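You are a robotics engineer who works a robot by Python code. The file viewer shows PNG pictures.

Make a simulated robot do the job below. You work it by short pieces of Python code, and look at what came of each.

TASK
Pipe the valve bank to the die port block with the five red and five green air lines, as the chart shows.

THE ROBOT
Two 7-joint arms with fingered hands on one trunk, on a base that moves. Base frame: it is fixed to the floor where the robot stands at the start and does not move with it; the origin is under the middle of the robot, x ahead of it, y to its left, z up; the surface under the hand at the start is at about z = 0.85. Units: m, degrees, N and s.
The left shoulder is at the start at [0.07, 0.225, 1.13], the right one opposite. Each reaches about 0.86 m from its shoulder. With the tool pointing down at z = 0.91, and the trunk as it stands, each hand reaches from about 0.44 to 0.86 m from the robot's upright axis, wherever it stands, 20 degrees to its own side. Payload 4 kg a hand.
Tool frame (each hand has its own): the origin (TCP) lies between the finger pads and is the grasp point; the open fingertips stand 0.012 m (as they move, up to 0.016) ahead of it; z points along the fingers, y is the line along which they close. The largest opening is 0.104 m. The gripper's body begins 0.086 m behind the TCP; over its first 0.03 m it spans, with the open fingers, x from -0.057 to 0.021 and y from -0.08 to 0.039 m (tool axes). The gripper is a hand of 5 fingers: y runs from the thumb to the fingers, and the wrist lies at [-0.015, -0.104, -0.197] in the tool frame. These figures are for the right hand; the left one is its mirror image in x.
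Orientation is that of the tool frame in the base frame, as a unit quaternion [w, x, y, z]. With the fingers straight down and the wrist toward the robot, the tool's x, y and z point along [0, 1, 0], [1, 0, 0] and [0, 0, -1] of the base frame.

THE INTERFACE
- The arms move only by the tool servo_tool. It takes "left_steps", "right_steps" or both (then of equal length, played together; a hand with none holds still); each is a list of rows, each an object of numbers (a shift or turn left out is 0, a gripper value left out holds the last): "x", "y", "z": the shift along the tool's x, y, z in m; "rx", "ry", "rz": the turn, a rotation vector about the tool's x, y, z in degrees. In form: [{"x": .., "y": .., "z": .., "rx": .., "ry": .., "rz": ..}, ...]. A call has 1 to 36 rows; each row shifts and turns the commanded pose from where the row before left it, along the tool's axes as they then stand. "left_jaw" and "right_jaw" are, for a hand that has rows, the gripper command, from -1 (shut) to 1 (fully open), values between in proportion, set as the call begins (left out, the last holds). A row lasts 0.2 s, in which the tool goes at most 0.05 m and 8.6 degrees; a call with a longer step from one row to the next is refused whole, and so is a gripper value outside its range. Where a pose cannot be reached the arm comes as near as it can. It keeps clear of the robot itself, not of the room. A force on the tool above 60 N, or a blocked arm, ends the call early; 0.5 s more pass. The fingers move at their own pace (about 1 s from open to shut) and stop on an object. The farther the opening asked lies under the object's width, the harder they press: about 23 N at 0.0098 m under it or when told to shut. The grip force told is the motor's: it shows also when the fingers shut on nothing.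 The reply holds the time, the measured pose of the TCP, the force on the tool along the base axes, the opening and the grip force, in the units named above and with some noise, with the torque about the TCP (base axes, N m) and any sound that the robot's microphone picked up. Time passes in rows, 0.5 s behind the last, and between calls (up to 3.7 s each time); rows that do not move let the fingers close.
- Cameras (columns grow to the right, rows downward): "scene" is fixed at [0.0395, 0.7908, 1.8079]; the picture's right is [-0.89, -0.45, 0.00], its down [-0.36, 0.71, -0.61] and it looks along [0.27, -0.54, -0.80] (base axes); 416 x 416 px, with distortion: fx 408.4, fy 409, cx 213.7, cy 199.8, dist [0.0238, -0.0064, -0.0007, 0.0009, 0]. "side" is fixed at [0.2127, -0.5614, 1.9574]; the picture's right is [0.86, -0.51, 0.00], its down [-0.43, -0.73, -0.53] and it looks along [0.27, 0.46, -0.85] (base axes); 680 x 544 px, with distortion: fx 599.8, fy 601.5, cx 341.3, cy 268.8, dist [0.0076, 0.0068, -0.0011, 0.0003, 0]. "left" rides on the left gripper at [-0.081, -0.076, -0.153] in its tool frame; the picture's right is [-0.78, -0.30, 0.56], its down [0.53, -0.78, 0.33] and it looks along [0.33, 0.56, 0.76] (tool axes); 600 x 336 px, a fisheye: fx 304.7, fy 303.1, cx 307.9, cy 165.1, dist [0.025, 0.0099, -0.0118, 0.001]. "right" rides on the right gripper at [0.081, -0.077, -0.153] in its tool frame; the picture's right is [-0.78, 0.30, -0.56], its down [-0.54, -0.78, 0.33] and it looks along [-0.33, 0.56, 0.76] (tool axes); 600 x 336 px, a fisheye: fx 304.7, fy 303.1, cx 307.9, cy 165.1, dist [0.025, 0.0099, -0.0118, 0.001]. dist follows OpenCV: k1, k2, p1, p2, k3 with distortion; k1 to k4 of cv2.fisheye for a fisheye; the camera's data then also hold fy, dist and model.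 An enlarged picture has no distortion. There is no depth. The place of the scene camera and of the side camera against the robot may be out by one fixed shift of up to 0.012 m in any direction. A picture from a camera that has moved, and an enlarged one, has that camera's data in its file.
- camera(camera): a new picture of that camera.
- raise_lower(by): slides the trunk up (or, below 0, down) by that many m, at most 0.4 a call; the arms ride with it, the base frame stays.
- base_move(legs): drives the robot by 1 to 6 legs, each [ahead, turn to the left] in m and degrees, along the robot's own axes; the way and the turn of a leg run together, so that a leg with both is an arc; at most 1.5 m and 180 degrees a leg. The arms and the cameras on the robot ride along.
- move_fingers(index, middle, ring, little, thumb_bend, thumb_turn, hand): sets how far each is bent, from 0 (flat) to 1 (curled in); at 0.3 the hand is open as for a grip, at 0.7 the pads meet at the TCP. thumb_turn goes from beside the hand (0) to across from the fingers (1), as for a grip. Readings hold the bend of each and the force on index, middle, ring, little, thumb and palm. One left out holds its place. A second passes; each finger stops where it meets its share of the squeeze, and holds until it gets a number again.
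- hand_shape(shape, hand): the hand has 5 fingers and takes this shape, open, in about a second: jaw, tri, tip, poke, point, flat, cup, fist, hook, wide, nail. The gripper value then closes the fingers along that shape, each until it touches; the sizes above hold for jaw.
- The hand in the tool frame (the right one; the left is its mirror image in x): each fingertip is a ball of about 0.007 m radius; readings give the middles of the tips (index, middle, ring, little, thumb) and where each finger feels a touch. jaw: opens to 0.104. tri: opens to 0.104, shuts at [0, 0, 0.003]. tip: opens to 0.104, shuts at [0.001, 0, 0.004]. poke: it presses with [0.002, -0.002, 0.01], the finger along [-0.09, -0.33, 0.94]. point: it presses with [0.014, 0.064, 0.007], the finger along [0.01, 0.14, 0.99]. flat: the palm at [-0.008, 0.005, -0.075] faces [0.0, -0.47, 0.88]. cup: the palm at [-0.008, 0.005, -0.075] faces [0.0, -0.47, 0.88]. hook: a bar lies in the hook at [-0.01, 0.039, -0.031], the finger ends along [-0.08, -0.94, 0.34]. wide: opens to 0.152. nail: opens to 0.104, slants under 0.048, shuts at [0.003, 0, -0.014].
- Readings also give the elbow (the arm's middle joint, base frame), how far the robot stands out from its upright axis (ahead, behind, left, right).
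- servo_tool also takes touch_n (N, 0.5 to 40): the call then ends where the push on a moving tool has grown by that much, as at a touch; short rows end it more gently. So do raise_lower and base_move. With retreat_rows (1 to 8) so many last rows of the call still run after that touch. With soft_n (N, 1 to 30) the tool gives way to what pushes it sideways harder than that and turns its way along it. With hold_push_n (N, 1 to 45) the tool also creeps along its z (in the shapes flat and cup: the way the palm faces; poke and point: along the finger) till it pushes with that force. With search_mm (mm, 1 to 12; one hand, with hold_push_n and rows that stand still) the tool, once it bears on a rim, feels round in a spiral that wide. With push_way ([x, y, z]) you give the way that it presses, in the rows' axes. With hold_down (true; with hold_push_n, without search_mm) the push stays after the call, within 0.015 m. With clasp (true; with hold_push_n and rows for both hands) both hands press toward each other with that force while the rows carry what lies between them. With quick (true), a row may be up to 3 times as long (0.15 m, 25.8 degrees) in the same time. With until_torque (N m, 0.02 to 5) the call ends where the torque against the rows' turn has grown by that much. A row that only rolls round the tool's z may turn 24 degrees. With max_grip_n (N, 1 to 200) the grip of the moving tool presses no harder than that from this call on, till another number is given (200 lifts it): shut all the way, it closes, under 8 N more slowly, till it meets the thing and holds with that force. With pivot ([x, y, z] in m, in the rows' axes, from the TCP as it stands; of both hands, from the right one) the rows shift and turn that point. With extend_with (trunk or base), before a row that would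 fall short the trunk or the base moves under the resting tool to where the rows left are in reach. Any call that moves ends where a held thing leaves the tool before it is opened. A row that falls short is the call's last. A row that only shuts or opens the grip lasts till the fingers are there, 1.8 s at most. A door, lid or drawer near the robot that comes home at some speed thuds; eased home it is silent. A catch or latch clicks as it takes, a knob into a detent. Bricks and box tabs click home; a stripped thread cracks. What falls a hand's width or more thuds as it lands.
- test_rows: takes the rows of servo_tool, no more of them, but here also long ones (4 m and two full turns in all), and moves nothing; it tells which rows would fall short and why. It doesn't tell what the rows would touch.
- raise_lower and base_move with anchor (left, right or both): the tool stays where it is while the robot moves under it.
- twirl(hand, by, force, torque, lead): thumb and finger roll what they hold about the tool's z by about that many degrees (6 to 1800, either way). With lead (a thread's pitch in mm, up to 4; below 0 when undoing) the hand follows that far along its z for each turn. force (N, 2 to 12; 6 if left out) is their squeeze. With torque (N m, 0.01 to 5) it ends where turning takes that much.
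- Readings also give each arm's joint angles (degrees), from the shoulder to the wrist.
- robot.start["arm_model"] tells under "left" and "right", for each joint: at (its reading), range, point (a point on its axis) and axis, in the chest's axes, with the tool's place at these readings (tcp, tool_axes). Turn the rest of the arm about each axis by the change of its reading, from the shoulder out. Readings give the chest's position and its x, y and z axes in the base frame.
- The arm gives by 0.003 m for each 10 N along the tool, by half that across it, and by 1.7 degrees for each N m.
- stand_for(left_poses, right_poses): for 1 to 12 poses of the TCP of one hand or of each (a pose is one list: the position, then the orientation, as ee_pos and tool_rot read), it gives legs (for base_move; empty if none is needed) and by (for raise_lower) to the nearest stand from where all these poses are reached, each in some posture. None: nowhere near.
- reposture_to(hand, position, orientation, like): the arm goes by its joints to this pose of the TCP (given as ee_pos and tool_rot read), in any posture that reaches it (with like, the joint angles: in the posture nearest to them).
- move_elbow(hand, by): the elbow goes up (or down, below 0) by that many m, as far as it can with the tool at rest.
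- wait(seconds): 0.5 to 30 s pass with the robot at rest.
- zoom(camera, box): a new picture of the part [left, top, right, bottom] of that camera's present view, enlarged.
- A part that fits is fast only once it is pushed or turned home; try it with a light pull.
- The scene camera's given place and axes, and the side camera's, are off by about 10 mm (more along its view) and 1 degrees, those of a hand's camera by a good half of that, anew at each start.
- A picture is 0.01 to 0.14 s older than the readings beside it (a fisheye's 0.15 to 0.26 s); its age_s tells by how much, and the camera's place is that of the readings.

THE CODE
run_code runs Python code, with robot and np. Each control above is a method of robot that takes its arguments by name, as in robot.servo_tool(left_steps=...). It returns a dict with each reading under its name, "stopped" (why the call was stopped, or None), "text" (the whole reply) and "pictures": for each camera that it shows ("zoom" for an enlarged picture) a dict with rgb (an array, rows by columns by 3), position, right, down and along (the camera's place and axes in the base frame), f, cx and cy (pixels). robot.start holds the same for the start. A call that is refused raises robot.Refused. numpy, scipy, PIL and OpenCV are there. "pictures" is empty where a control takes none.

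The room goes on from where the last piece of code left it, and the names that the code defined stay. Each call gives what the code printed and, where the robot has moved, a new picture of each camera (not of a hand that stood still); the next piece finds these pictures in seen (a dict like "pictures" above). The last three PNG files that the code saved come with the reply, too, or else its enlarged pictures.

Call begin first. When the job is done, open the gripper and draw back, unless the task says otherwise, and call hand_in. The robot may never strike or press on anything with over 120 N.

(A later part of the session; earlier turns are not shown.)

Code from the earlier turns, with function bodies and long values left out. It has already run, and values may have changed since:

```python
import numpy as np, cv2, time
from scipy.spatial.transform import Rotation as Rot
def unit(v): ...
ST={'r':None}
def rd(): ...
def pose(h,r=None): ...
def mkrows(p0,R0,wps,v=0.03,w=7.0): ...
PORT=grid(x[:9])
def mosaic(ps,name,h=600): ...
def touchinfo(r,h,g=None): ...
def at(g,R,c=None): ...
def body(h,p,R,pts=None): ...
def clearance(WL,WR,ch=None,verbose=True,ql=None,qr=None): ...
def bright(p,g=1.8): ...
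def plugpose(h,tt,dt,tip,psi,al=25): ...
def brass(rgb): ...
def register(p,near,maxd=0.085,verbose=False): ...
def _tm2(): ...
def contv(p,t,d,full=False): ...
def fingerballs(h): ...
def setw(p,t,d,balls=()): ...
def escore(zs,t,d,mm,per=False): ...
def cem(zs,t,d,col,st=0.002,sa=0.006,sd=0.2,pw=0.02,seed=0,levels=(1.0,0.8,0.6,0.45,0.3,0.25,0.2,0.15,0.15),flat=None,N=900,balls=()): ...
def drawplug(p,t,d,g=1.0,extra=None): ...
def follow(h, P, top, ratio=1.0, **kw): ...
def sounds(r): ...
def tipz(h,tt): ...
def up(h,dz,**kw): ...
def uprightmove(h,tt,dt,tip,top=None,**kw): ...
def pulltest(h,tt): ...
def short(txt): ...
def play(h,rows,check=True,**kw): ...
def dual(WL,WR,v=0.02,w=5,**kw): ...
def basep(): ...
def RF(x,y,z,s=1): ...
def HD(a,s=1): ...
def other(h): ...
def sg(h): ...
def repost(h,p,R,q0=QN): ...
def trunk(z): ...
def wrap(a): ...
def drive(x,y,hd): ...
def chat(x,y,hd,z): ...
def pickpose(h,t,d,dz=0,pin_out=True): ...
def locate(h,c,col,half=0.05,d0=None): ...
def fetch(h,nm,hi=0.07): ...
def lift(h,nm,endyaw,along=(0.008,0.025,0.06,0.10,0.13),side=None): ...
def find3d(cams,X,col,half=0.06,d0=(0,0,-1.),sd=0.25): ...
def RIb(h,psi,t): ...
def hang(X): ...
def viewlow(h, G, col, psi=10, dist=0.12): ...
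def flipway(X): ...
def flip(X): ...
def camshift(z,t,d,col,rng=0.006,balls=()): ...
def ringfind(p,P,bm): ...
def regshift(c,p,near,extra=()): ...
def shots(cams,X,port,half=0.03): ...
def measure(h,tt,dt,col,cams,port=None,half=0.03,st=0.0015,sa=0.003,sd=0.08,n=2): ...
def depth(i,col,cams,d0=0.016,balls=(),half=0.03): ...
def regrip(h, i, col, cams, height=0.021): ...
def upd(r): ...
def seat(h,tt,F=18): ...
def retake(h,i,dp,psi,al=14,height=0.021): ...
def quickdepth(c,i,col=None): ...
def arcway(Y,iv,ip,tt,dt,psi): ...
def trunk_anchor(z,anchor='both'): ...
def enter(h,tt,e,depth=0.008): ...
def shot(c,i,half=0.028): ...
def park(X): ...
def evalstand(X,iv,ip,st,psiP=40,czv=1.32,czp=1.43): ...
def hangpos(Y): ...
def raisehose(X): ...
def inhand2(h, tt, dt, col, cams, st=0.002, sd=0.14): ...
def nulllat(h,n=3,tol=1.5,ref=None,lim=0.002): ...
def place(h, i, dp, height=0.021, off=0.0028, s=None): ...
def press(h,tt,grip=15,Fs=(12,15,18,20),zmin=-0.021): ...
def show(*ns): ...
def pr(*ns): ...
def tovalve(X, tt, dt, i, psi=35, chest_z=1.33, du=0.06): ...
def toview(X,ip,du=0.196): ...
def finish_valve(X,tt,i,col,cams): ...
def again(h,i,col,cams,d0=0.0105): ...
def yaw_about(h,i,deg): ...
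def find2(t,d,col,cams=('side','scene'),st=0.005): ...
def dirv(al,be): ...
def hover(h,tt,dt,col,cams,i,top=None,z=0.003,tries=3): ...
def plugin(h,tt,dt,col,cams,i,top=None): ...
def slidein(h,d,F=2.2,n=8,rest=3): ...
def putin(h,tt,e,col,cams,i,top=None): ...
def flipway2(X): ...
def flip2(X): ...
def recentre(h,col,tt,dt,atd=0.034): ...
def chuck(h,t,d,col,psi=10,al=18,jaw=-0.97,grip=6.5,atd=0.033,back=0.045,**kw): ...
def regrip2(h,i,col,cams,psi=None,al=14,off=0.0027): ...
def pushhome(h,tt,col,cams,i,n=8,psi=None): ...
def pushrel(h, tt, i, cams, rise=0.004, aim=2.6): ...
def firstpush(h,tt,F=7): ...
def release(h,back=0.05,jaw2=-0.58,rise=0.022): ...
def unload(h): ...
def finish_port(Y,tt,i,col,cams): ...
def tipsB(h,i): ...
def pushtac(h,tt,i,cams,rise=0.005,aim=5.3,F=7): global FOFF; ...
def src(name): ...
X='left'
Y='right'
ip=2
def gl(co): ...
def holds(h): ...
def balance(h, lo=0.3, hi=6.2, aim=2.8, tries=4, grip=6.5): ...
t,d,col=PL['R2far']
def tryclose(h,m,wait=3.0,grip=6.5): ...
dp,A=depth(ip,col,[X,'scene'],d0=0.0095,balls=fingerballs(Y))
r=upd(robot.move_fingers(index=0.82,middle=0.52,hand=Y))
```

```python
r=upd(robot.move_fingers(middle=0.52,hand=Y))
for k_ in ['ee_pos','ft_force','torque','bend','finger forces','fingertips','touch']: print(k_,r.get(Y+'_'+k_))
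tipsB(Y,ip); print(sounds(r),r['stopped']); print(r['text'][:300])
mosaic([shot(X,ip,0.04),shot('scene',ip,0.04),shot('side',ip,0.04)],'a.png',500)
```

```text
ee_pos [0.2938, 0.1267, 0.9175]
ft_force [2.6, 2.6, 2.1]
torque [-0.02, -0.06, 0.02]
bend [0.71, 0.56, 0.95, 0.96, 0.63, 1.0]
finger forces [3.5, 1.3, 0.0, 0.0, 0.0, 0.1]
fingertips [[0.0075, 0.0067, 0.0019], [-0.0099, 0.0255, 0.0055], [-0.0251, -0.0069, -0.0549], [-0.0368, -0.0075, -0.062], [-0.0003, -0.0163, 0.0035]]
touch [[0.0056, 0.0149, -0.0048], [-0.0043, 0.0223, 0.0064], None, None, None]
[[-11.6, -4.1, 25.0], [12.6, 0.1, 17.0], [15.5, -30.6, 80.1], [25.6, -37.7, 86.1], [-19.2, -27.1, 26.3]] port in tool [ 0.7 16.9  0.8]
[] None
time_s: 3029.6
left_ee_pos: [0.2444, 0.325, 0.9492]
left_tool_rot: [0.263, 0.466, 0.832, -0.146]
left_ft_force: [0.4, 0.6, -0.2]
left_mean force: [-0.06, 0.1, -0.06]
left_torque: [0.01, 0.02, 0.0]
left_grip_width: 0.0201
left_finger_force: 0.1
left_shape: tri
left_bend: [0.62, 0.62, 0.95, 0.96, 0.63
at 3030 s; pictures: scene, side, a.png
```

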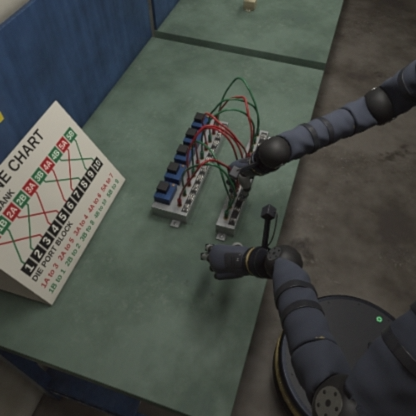

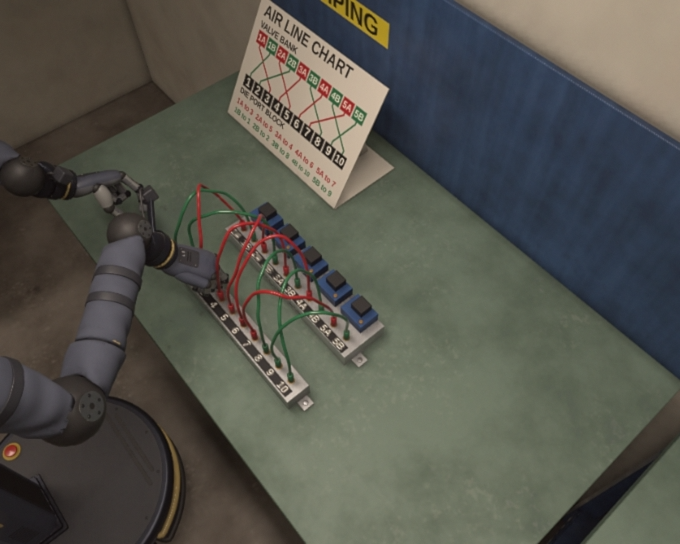

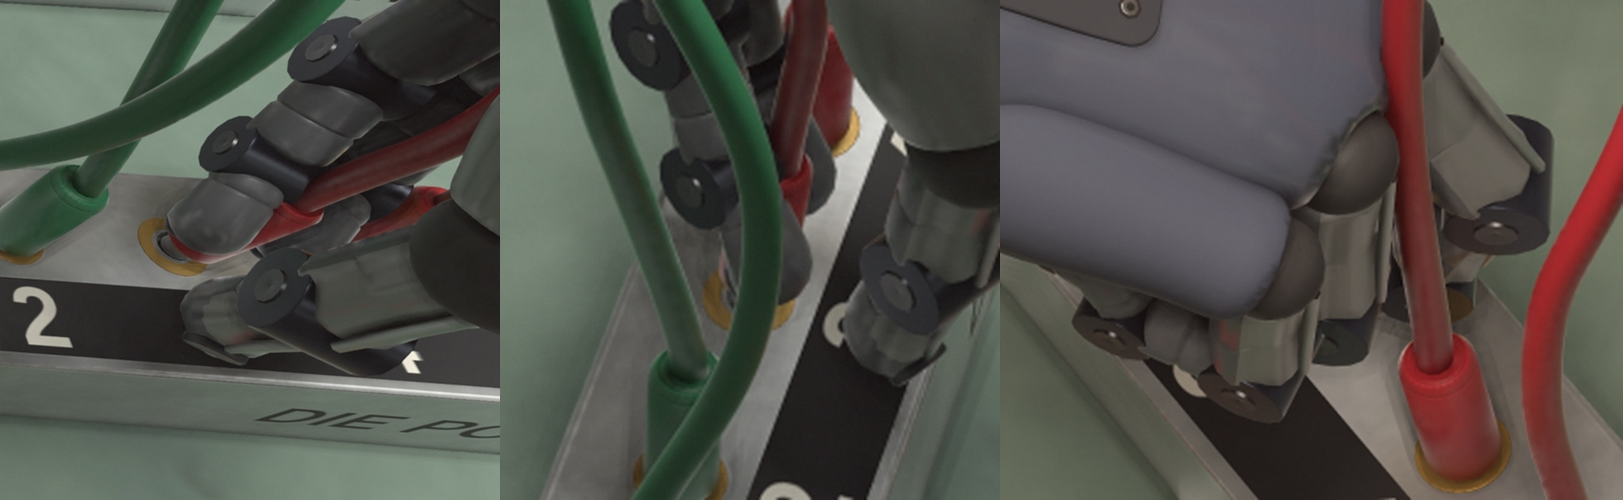

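```python
def st(r):
    print({k_:r.get(Y+'_'+k_) for k_ in ['ft_force','torque','bend','finger forces']}); print('  tips',r[Y+'_fingertips'][:2],r[Y+'_fingertips'][4],'touch',r.get(Y+'_touch')); tipsB(Y,ip)
r=upd(robot.move_fingers(middle=0.48,hand=Y)); st(r)
pa,Ra=pose(Y); hx=unit(Ra[:,0]*[1,1,0])
r=play(Y,mkrows(pa,Ra,[(pa+0.0065*hx,Ra)],v=0.0015)+[{}]*2); st(r)
mosaic([shot(X,ip,0.04),shot('scene',ip,0.04),shot('side',ip,0.04)],'a.png',500)
```

```text
{'ft_force': [2.7, 2.6, 2.3], 'torque': [-0.03, -0.1, 0.07], 'bend': [0.71, 0.49, 0.95, 0.96, 0.63, 1.0], 'finger forces': [2.8, 0.0, 0.1, 0.1, 0.1, 0.2]}
  tips [[0.0075, 0.0067, 0.0019], [-0.0094, 0.0347, 0.0048]] [-0.0003, -0.0163, 0.0035] touch [[0.0053, 0.0149, -0.0062], None, None, None, None]
[[-11.8, -3.7, 25.0], [17.6, 8.1, 16.4], [15.3, -30.4, 80.1], [25.3, -37.5, 86.1], [-19.4, -26.8, 26.2]] port in tool [ 0.3 16.7  0.8]
{'ft_force': [-0.7, -0.5, 3.0], 'torque': [-0.03, -0.08, -0.01], 'bend': [0.71, 0.49, 0.95, 0.96, 0.63, 1.0], 'finger forces': [0.1, 0.0, 0.0, 0.0, 0.0, 0.1]}
  tips [[0.0077, 0.0065, 0.0024], [-0.0091, 0.0339, 0.0052]] [-0.0003, -0.0163, 0.0035] touch None
[[-15.0, -0.6, 22.8], [14.1, 10.7, 14.4], [12.3, -27.1, 78.5], [22.3, -34.2, 84.5], [-22.3, -23.5, 24.6]] port in tool [-3.8 15.9  0.5]
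at 3032 s; pictures: scene, right, side, a.png
```

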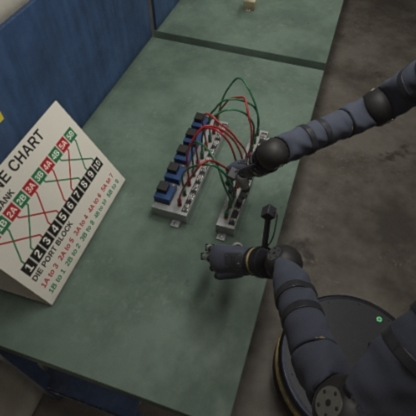

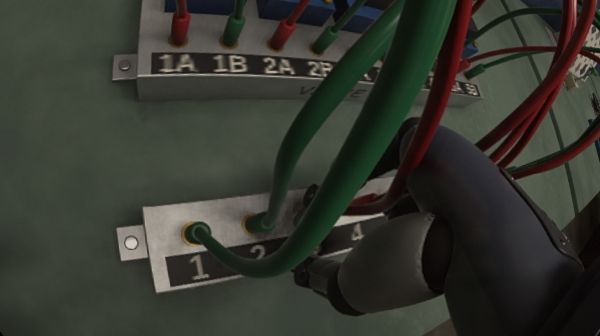

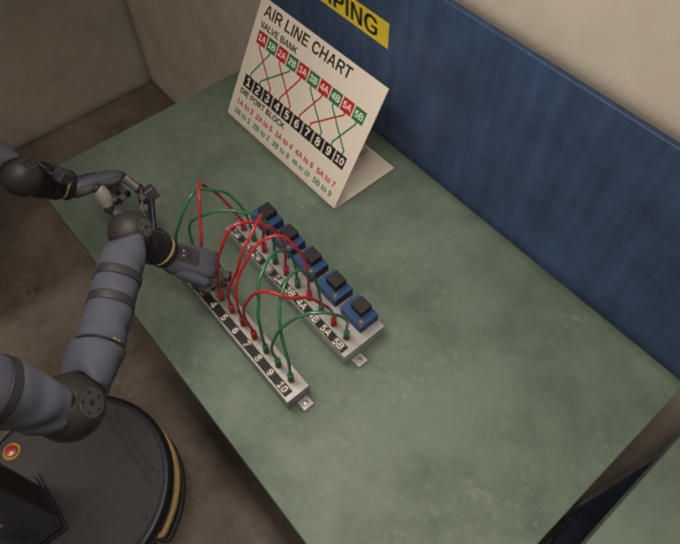

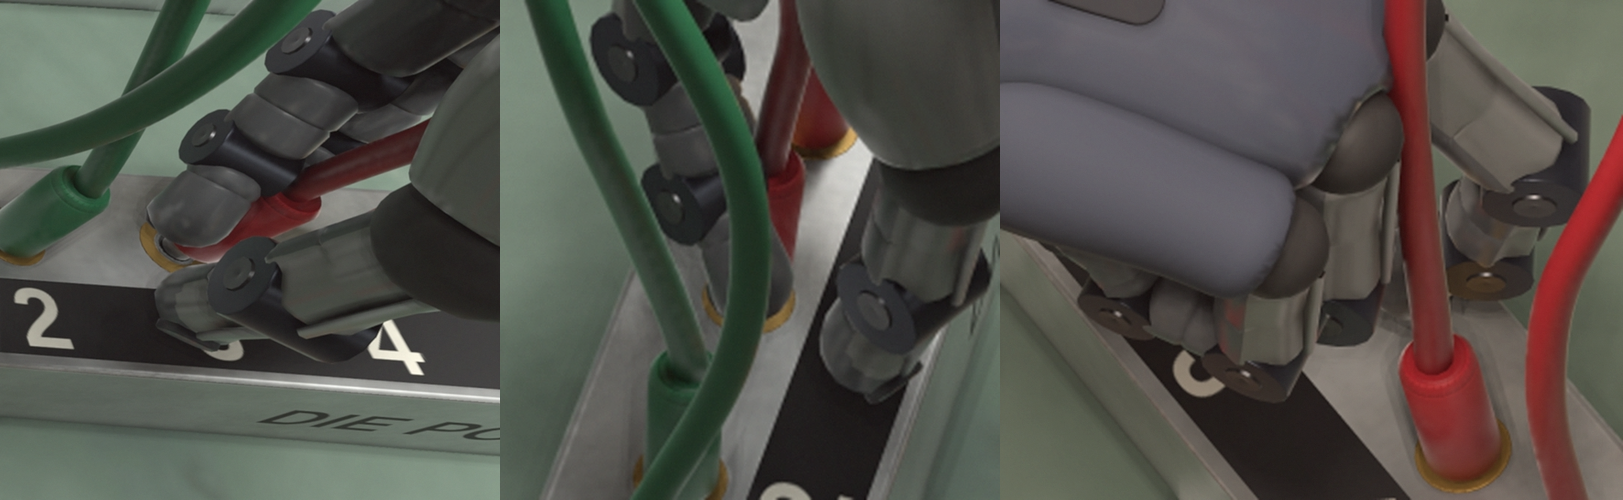

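```python
pa,Ra=pose(Y); hx=unit(Ra[:,0]*[1,1,0])
r=play(Y,mkrows(pa,Ra,[(pa+0.0035*hx+[0,0,0.003],Ra)],v=0.002)+[{}]*2); st(r)
r=upd(robot.move_fingers(index=0.5,hand=Y)); st(r)
if r[Y+'_bend'][0]>0.53: r=upd(robot.move_fingers(index=0.5,hand=Y)); st(r)
mosaic([shot(X,ip,0.04),shot('scene',ip,0.04),shot('side',ip,0.04)],'a.png',500)
```

```text
{'ft_force': [0.1, -1.0, -1.2], 'torque': [0.08, 0.0, -0.06], 'bend': [0.71, 0.48, 0.95, 0.96, 0.63, 1.0], 'finger forces': [0.1, 0.0, 0.0, 0.0, 0.0, 0.1]}
  tips [[0.0077, 0.0065, 0.0024], [-0.0101, 0.0358, 0.0039]] [-0.0003, -0.0163, 0.0035] touch None
[[-18.6, -1.5, 24.7], [12.5, 10.8, 17.0], [8.9, -27.8, 80.3], [18.9, -34.8, 86.4], [-25.9, -24.5, 26.6]] port in tool [-6.1 18.8 -0.2]
{'ft_force': [-1.0, -0.1, -0.9], 'torque': [0.04, 0.01, -0.02], 'bend': [0.69, 0.48, 0.95, 0.96, 0.63, 1.0], 'finger forces': [0.5, 0.1, 0.1, 0.0, 0.0, 0.1]}
  tips [[0.0043, 0.0122, 0.0013], [-0.0117, 0.0355, 0.0038]] [-0.0003, -0.0163, 0.0035] touch [[-0.0018, 0.0169, -0.0049], None, None, None, None]
[[-12.4, 1.3, 24.8], [13.6, 9.8, 17.3], [8.7, -27.7, 80.5], [18.8, -34.8, 86.6], [-26.0, -24.2, 26.7]] port in tool [-6.3 18.6 -0.2]
{'ft_force': [-0.7, 0.9, -1.6], 'torque': [0.09, -0.04, -0.03], 'bend': [0.65, 0.48, 0.95, 0.96, 0.63, 1.0], 'finger forces': [1.3, 0.1, 0.0, 0.1, 0.0, 0.0]}
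  tips [[0.0031, 0.0167, -0.0002], [-0.0117, 0.0355, 0.0038]] [-0.0003, -0.0163, 0.0035] touch [[-0.0024, 0.0179, -0.0005], None, None, None, None]
[[-9.2, 6.5, 25.7], [13.0, 12.1, 17.5], [8.1, -25.4, 80.7], [18.2, -32.4, 86.8], [-26.6, -21.9, 26.9]] port in tool [-8.2 17.1 -0.1]
at 3036 s; pictures: scene, right, side, a.png
```

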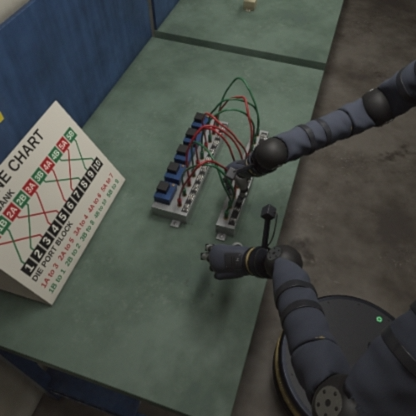

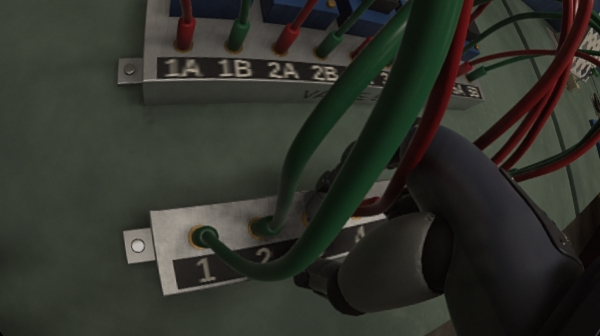

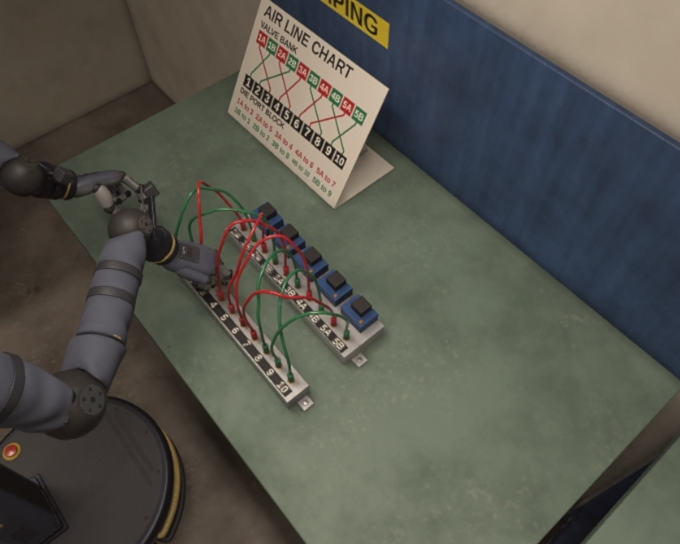

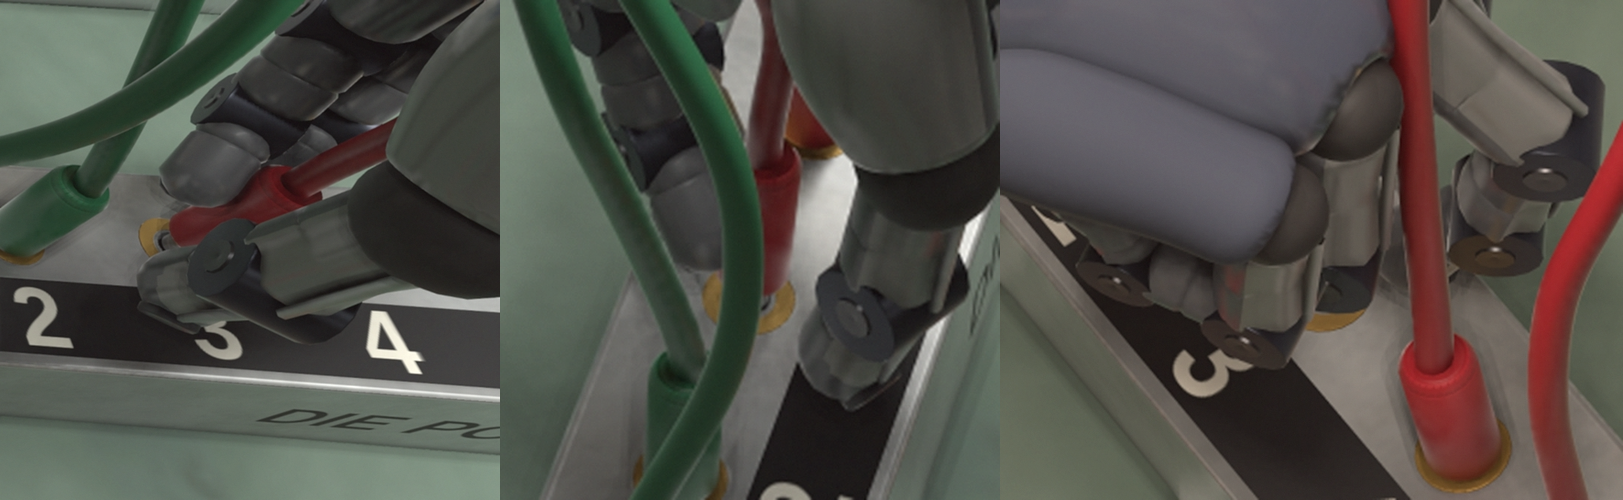

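```python
pa,Ra=pose(Y); hx=unit(Ra[:,0]*[1,1,0])
r=play(Y,mkrows(pa,Ra,[(pa+0.003*hx,Ra)],v=0.002)+[{}]*2); st(r)
r=upd(robot.move_fingers(index=0.5,hand=Y)); st(r)
if r[Y+'_bend'][0]>0.53: r=upd(robot.move_fingers(index=0.5,hand=Y)); st(r)
mosaic([shot(X,ip,0.04),shot('scene',ip,0.04),shot('side',ip,0.04)],'a.png',500)
```

```text
{'ft_force': [-0.7, 0.1, -0.5], 'torque': [0.09, -0.02, -0.05], 'bend': [0.57, 0.48, 0.95, 0.96, 0.63, 1.0], 'finger forces': [0.0, 0.0, 0.0, 0.0, 0.1, 0.0]}
  tips [[0.0056, 0.027, -0.0002], [-0.0117, 0.0355, 0.0038]] [-0.0003, -0.0163, 0.0035] touch None
[[-6.1, 17.4, 24.5], [12.0, 13.3, 17.7], [7.1, -24.2, 80.9], [17.2, -31.2, 87.0], [-27.6, -20.7, 27.1]] port in tool [-9.7 16.8 -0.2]
{'ft_force': [-1.9, -0.5, -0.8], 'torque': [0.08, -0.02, -0.05], 'bend': [0.57, 0.48, 0.95, 0.96, 0.63, 1.0], 'finger forces': [0.1, 0.1, 0.0, 0.1, 0.1, 0.1]}
  tips [[0.0063, 0.0261, 0.001], [-0.0117, 0.0355, 0.0038]] [-0.0003, -0.0163, 0.0035] touch None
[[-7.4, 16.9, 23.4], [11.9, 13.2, 17.6], [7.1, -24.3, 80.8], [17.1, -31.3, 86.9], [-27.6, -20.8, 27.0]] port in tool [-9.7 16.9 -0.2]
{'ft_force': [-0.2, -0.5, -0.9], 'torque': [0.09, -0.05, -0.05], 'bend': [0.57, 0.48, 0.95, 0.96, 0.63, 1.0], 'finger forces': [0.0, 0.1, 0.1, 0.0, 0.0, 0.0]}
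  tips [[0.0063, 0.0261, 0.001], [-0.0117, 0.0355, 0.0038]] [-0.0003, -0.0163, 0.0035] touch None
[[-7.3, 17.0, 23.4], [12.1, 13.3, 17.6], [7.2, -24.2, 80.8], [17.3, -31.3, 86.9], [-27.5, -20.7, 27.0]] port in tool [-9.6 16.8 -0.2]
at 3039 s; pictures: scene, right, side, a.png
```

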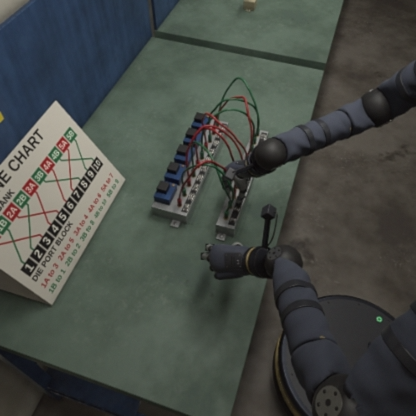

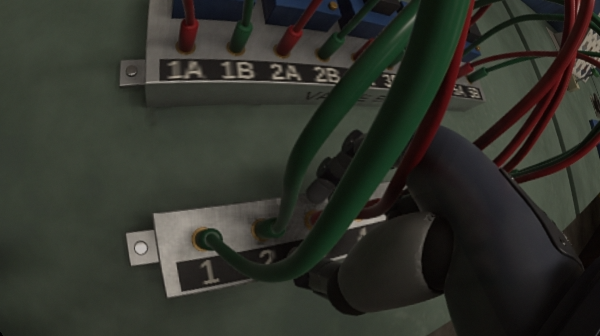

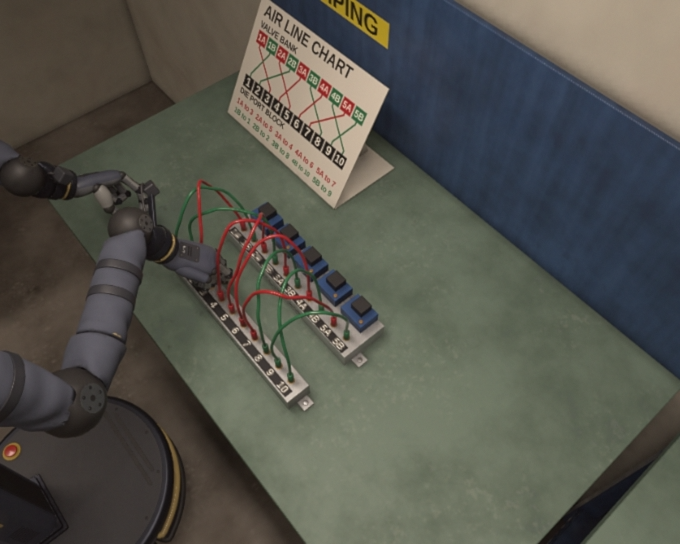

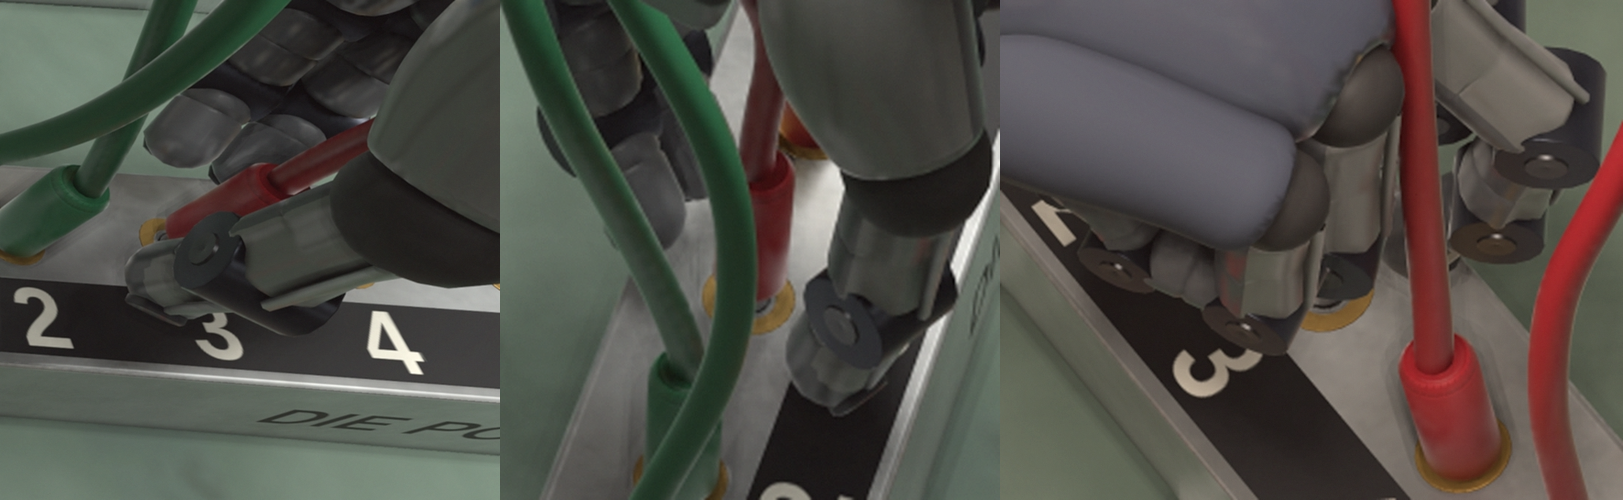

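```python
pa,Ra=pose(Y); hx=unit(Ra[:,0]*[1,1,0]); hy=unit(Ra[:,1]*[1,1,0])
r=play(Y,mkrows(pa,Ra,[(pa+0.011*hy,Ra)],v=0.002)+[{}]*2); st(r)
r=upd(robot.servo_tool(**{Y+'_steps':[{}]*5,Y+'_jaw':-0.5})); st(r); print(r[Y+'_shape'])
mosaic([shot(X,ip,0.04),shot('scene',ip,0.04),shot('side',ip,0.04)],'a.png',500)
```

```text
{'ft_force': [-2.7, 0.3, -1.5], 'torque': [0.13, -0.07, -0.09], 'bend': [0.57, 0.48, 0.95, 0.96, 0.63, 1.0], 'finger forces': [0.0, 0.1, 0.1, 0.0, 0.0, 0.0]}
  tips [[0.0063, 0.0261, 0.001], [-0.0117, 0.0355, 0.0038]] [-0.0003, -0.0163, 0.0035] touch None
[[-0.5, 25.8, 23.5], [18.8, 22.0, 17.7], [14.1, -15.5, 80.8], [24.1, -22.6, 86.9], [-20.8, -11.9, 27.1]] port in tool [-9.6  5.8  1.5]
{'ft_force': [-2.3, -0.7, -1.3], 'torque': [0.09, -0.07, -0.13], 'bend': [0.6, 0.6, 0.95, 0.96, 0.6, 1.0], 'finger forces': [0.0, 0.3, 0.0, 0.0, 0.2, 0.1]}
  tips [[0.0089, 0.0199, 0.0042], [-0.0086, 0.0204, 0.0038]] [-0.0007, -0.0212, 0.0026] touch None
[[-6.7, 22.2, 21.8], [7.4, 12.0, 20.6], [14.0, -15.6, 81.0], [24.1, -22.7, 87.0], [-23.2, -16.0, 28.9]] port in tool [-9.6  5.8  1.5]
tri
at 3042 s; pictures: scene, right, side, a.png
```

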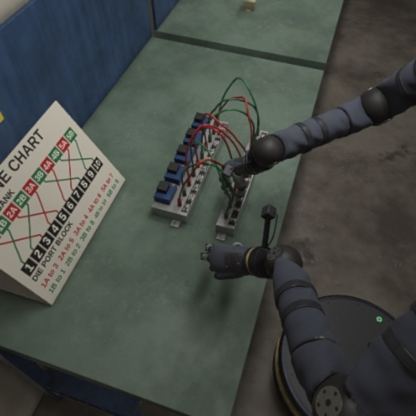

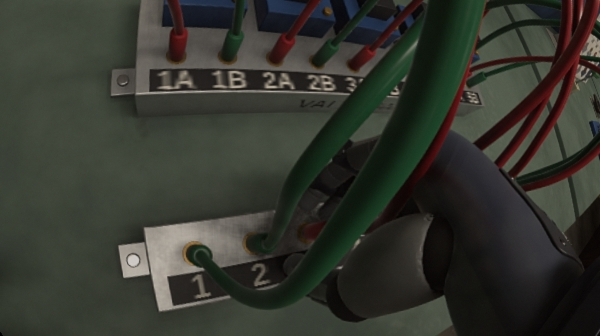

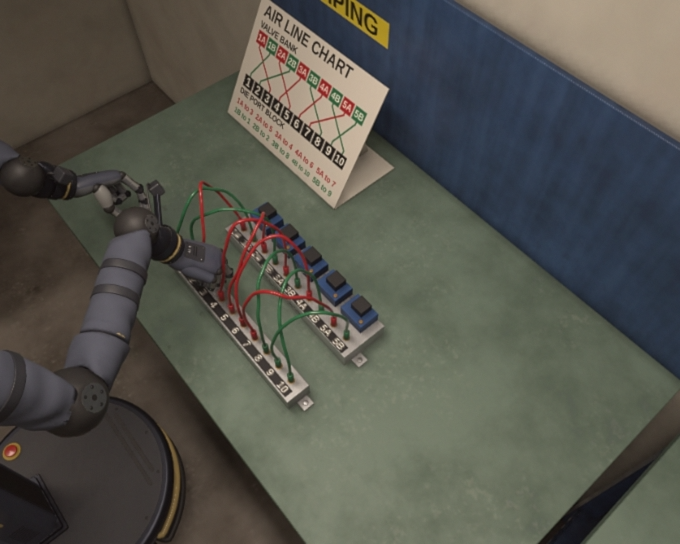

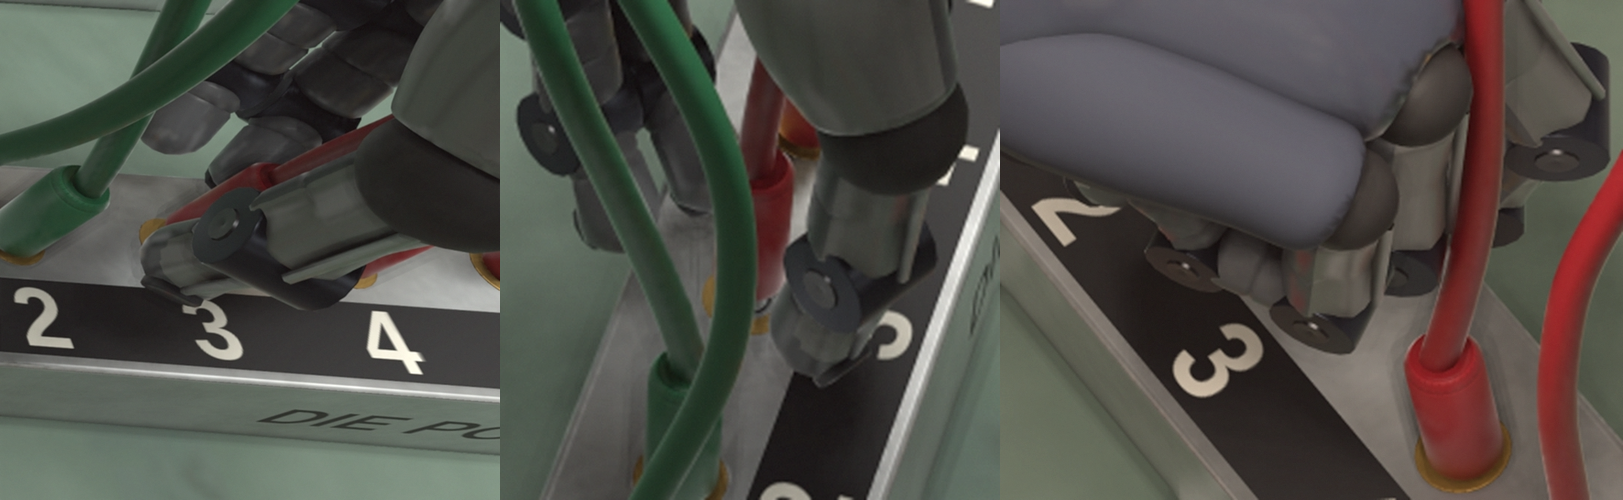

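```python
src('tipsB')
pa,Ra=pose(Y); R1=Ra@Rot.from_rotvec([np.radians(4),0,0]).as_matrix(); print('down in tool before/after',Ra.T@[0,0,-1],R1.T@[0,0,-1])
if abs((R1.T@[0,0,-1])[1])>abs((Ra.T@[0,0,-1])[1]): R1=Ra@Rot.from_rotvec([np.radians(-4),0,0]).as_matrix()
tgt=PORT[ip]+[0,0,0.0265]-R1@np.array([-0.0012,0.0015,0.0035])
r=play(Y,mkrows(pa,Ra,[(tgt,R1)],v=0.002,w=1)+[{}]*2); r=upd(robot.servo_tool(**{Y+'_steps':[{}]*4,Y+'_jaw':-0.72})); st(r)
r=upd(robot.wait(seconds=0.8)); FOFF=0.8*np.array(r[Y+'_mean force']); print(r[Y+'_mean force'])
dp,A=depth(ip,col,[X,'scene'],d0=0.0095,balls=fingerballs(Y)); mosaic(A+[shot('side',ip,0.04)],'b.png',480)
```

```text
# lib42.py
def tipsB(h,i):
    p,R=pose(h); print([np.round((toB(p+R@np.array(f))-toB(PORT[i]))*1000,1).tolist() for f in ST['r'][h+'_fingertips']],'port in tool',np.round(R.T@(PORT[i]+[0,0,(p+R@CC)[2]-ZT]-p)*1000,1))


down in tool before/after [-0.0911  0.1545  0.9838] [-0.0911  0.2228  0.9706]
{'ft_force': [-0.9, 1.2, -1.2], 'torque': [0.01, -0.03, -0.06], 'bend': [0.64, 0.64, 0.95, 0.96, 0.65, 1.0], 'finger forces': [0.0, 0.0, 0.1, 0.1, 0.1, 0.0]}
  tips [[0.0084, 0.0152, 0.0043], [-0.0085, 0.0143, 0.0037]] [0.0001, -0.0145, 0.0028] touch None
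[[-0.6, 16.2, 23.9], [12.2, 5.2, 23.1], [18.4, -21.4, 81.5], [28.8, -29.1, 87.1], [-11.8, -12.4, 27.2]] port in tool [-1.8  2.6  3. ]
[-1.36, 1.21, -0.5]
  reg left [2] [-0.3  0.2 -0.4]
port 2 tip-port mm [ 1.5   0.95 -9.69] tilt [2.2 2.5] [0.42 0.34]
at 3046 s; pictures: scene, right, side, b.png
```

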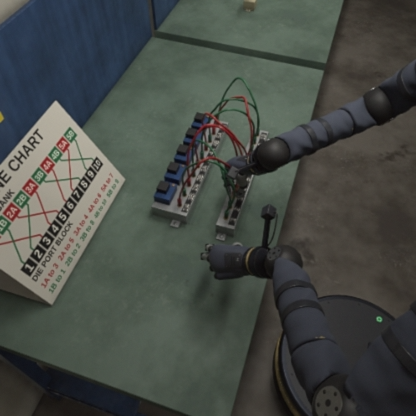

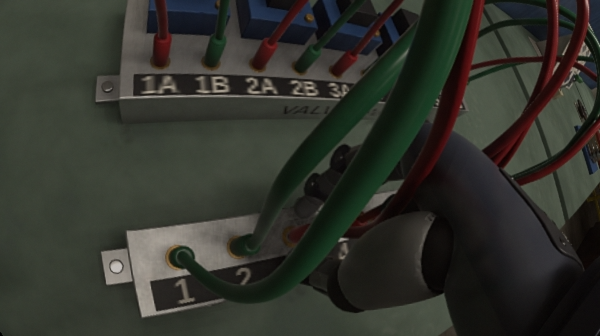

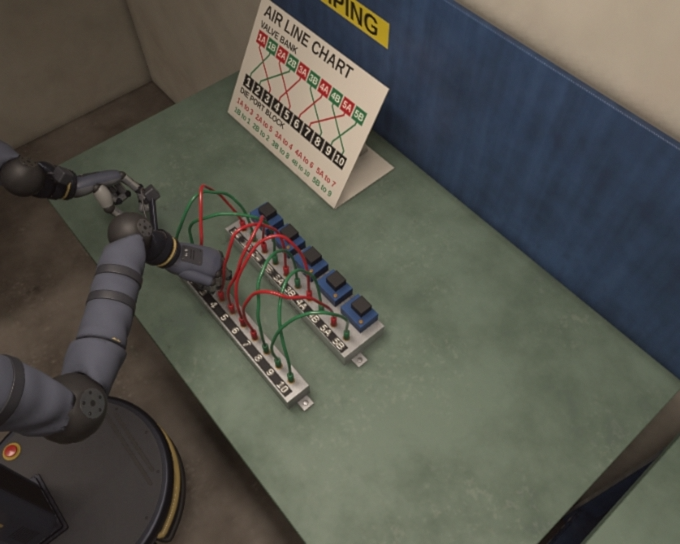

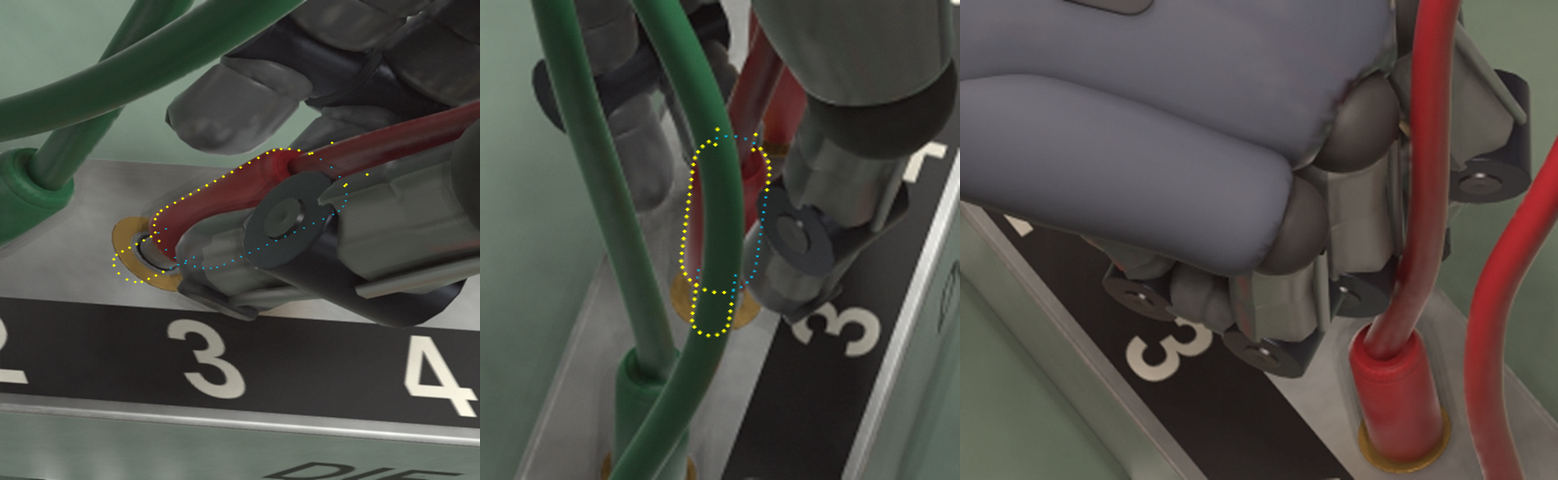

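```python
up(Y,0.0015,rest=1)
r=upd(robot.servo_tool(**{Y+'_steps':[{}]*9,Y+'_jaw':-0.97},max_grip_n=7)); touchinfo(r,Y); st(r)
Fi=np.array(r[Y+'_fingertips'])*1000; print('b',Fi[1,1]-Fi[0,1])
mosaic([shot(X,ip),shot('scene',ip)],'a.png',480)
```

```text
w 0.0033 gf 4.5  idx f=2.3 c=[7.3 8.9 3.4] n=[-3.9 -4.2  0. ]; mid f=4.5 c=[-9.3 10.9  5.2] n=[ 3.  -3.7  0.6]; thb f=4.9 c=[ 0.6 -8.5  2.8] n=[-1.1  4.5  0.2];
{'ft_force': [0.2, 0.6, 0.1], 'torque': [-0.07, -0.05, 0.02], 'bend': [0.7, 0.67, 1.0, 1.0, 0.69, 1.0], 'finger forces': [2.3, 4.5, 0.0, 0.1, 4.9, 0.1]}
  tips [[0.0073, 0.0089, 0.0034], [-0.0093, 0.0109, 0.0052]] [0.0006, -0.0085, 0.0028] touch [[0.0034, 0.0047, 0.0034], [-0.0063, 0.0072, 0.0058], None, None, [-0.0005, -0.004, 0.003]]
[[-1.7, 11.2, 28.4], [12.4, 2.7, 25.0], [22.7, -19.0, 93.1], [33.8, -26.6, 97.1], [-6.9, -6.7, 29.8]] port in tool [-0.9  1.1  3.3]
b 2.0
at 3049 s; pictures: scene, right, side, a.png
```

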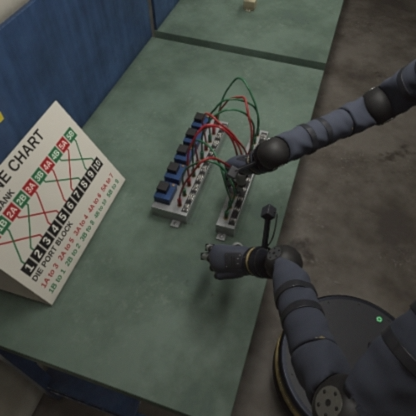

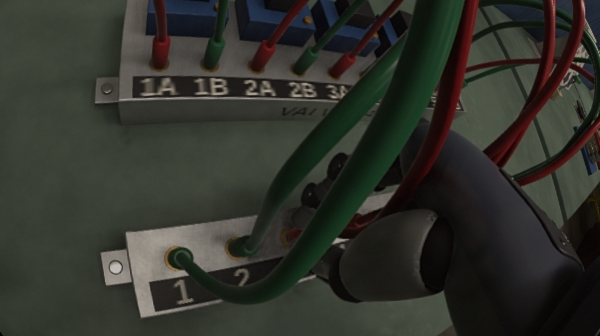

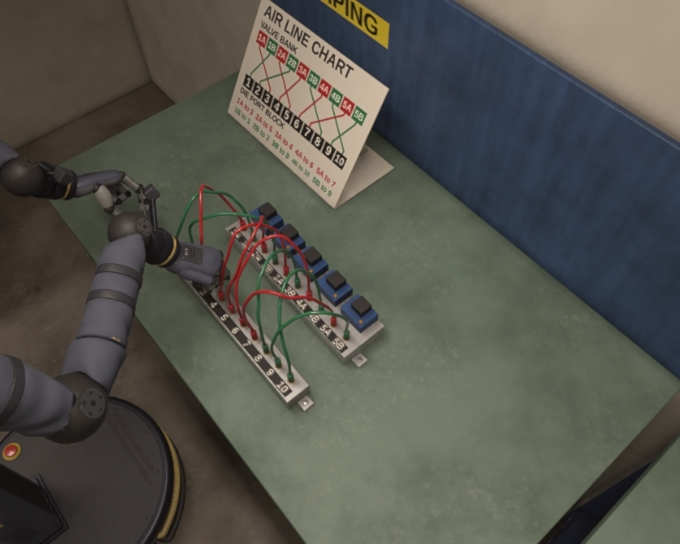

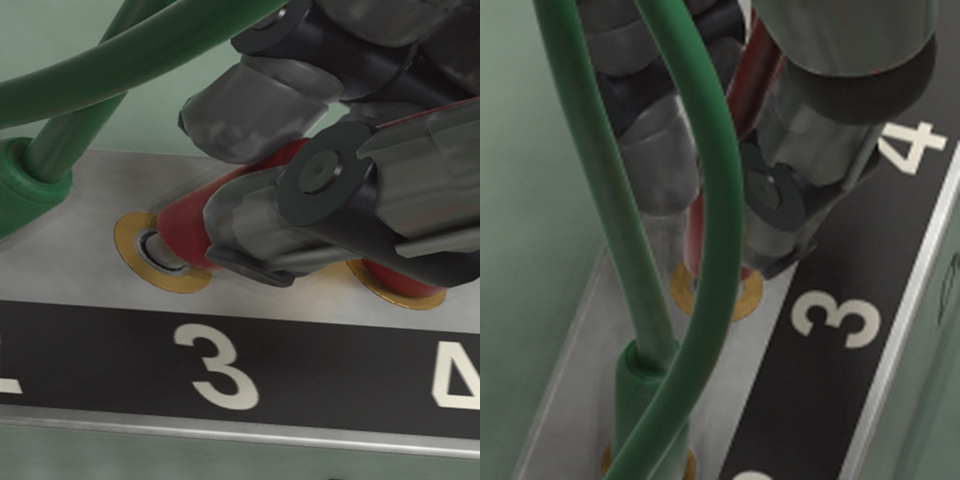

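```python
for k_ in range(3):
    Fi=np.array(ST['r'][Y+'_fingertips'])*1000; b=Fi[1,1]-Fi[0,1]; ff=ST['r'][Y+'_finger forces']; print('b %.1f'%b,ff)
    if 3.5<b<7.3 and ff[4]>3: break
    m=float(np.clip((5.3-b)/2.3*0.8,-2,2))*0.001
    r=upd(robot.servo_tool(**{Y+'_steps':[{}]*4,Y+'_jaw':-0.76})); touchinfo(r,Y)
    assert max(r[Y+'_finger forces'])<3
    pa,Ra=pose(Y); hx=unit(Ra[:,0]*[1,1,0]); play(Y,mkrows(pa,Ra,[(pa+m*hx,Ra)],v=0.002)); r=upd(robot.wait(seconds=0.8)); FOFF=0.8*np.array(r[Y+'_mean force'])
    r=upd(robot.servo_tool(**{Y+'_steps':[{}]*8,Y+'_jaw':-0.97},max_grip_n=7)); touchinfo(r,Y)
st(ST['r']); print(FOFF)
```

```text
b 2.0 [2.3, 4.5, 0.0, 0.1, 4.9, 0.1]
  w 0.0122 gf 0.0 
  w 0.0 gf 4.9  idx f=1.0 c=[8.3 2.  4.5] n=[-5.4  0.  -1.2]; mid f=5.6 c=[-8.9 11.7  5.2] n=[ 3.4 -4.5  0.9]; thb f=4.8 c=[ 0.3 -9.4  3.5] n=[-1.5  5.4 -1.4];
b 9.7 [1.0, 5.6, 0.0, 0.0, 4.8, 0.0]
  w 0.0129 gf 0.0 
  w 0.0031 gf 5.1  idx f=2.4 c=[8.3 6.8 4.5] n=[-4.5 -2.3 -0.7]; mid f=3.7 c=[-8.5 10.5  4.6] n=[ 3.7 -3.7  0.9]; thb f=5.0 c=[  0.5 -10.5   3.7] n=[-1.1  6.6  0. ];
b 3.7 [2.4, 3.7, 0.0, 0.0, 5.0, 0.0]
{'ft_force': [-0.4, 1.0, 0.0], 'torque': [-0.04, -0.06, -0.01], 'bend': [0.7, 0.67, 1.0, 1.0, 0.68, 1.0], 'finger forces': [2.4, 3.7, 0.0, 0.0, 5.0, 0.0]}
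  tips [[0.0083, 0.0068, 0.0045], [-0.0085, 0.0105, 0.0046]] [0.0005, -0.0105, 0.0037] touch [[0.0038, 0.0045, 0.0038], [-0.0048, 0.0068, 0.0055], None, None, [-0.0006, -0.0039, 0.0037]]
[[-4.8, 10.0, 28.0], [10.7, 2.8, 26.2], [22.1, -19.6, 92.8], [31.6, -26.7, 97.8], [-8.9, -8.4, 29.6]] port in tool [-1.5  1.6  3.2]
[-0.928  0.848 -0.608]
at 3060 s; pictures: scene, side
```

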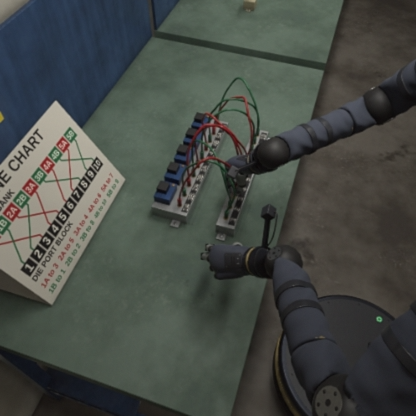

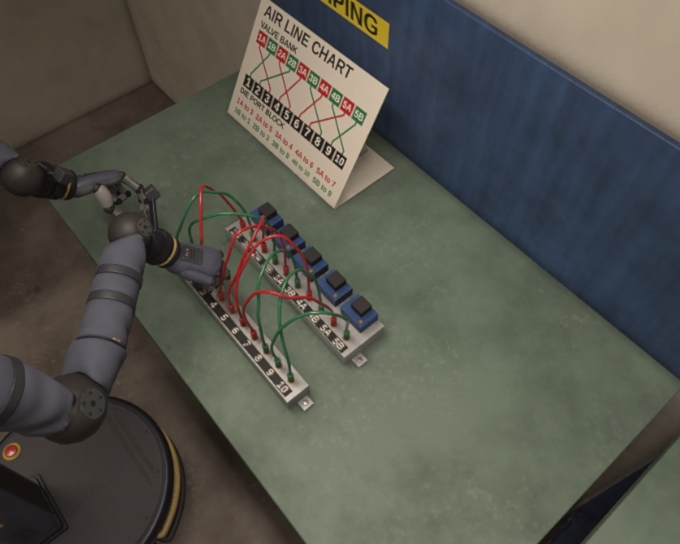

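```python
F0=0.0
pa,Ra=pose(Y); ttY=Ra.T@(PORT[ip]-[0,0,0.0100]-pa); ok=press(Y,ttY,grip=15,Fs=(12,15,18,21),zmin=-0.022)
mosaic([shot(X,ip),shot('scene',ip),shot('side',ip)],'b.png',450); st(ST['r'])
```

```text
w 0.0035 gf 11.0  idx f=4.5 c=[9.1 5.8 4.2] n=[-4.6 -1.4 -1.3]; mid f=6.2 c=[-9.8 11.3  3.9] n=[ 4.3 -4.3  1.6]; thb f=9.6 c=[ 0.4 -9.4  2.8] n=[-0.4  5.7 -0.7];
 push 12 lat [ 0.3 -0.3] tip z -13.1 [-2.0, -0.8, 12.3] None [] [7.8, 13.2, 0.0, 0.1, 17.7, 0.0]
 push 15 lat [-0.4 -1.7] tip z -13.4 [-1.8, -0.6, 14.2] None [] [7.8, 13.5, 0.1, 0.0, 17.9, 0.0]
 push 18 lat [-0.1 -1.3] tip z -14.8 [-0.9, 0.5, 16.5] None [] [8.3, 13.8, 0.0, 0.0, 17.9, 0.0]
 push 21 lat [-0.  -1.2] tip z -20.7 [-1.4, 0.9, 16.0] None ['heard: snap'] [8.7, 13.1, 0.0, 0.1, 17.7, 0.0]
 seat tip z -20.7 -> -20.8 [-1.7, 0.9, 17.2] [8.4, 13.2, 0.0, 0.0, 18.2, 0.0]
snap [(3070.0, 'heard: snap')]
{'ft_force': [-1.7, 0.9, 17.2], 'torque': [-0.15, -0.1, -0.01], 'bend': [0.71, 0.67, 1.0, 1.0, 0.69, 1.0], 'finger forces': [8.4, 13.2, 0.0, 0.0, 18.2, 0.0]}
  tips [[0.0091, 0.0049, 0.0028], [-0.0089, 0.011, 0.0036]] [-0.0001, -0.0088, 0.0034] touch [[0.0037, 0.0038, 0.0027], [-0.004, 0.008, 0.0078], None, None, [0.0003, -0.0042, 0.0037]]
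[[-6.1, 8.8, 19.3], [11.7, 2.8, 16.4], [23.0, -20.0, 84.0], [32.9, -27.1, 88.6], [-7.1, -7.7, 18.8]] port in tool [-1.1  1.6  3.2]
at 3072 s; pictures: scene, right, side, b.png
```

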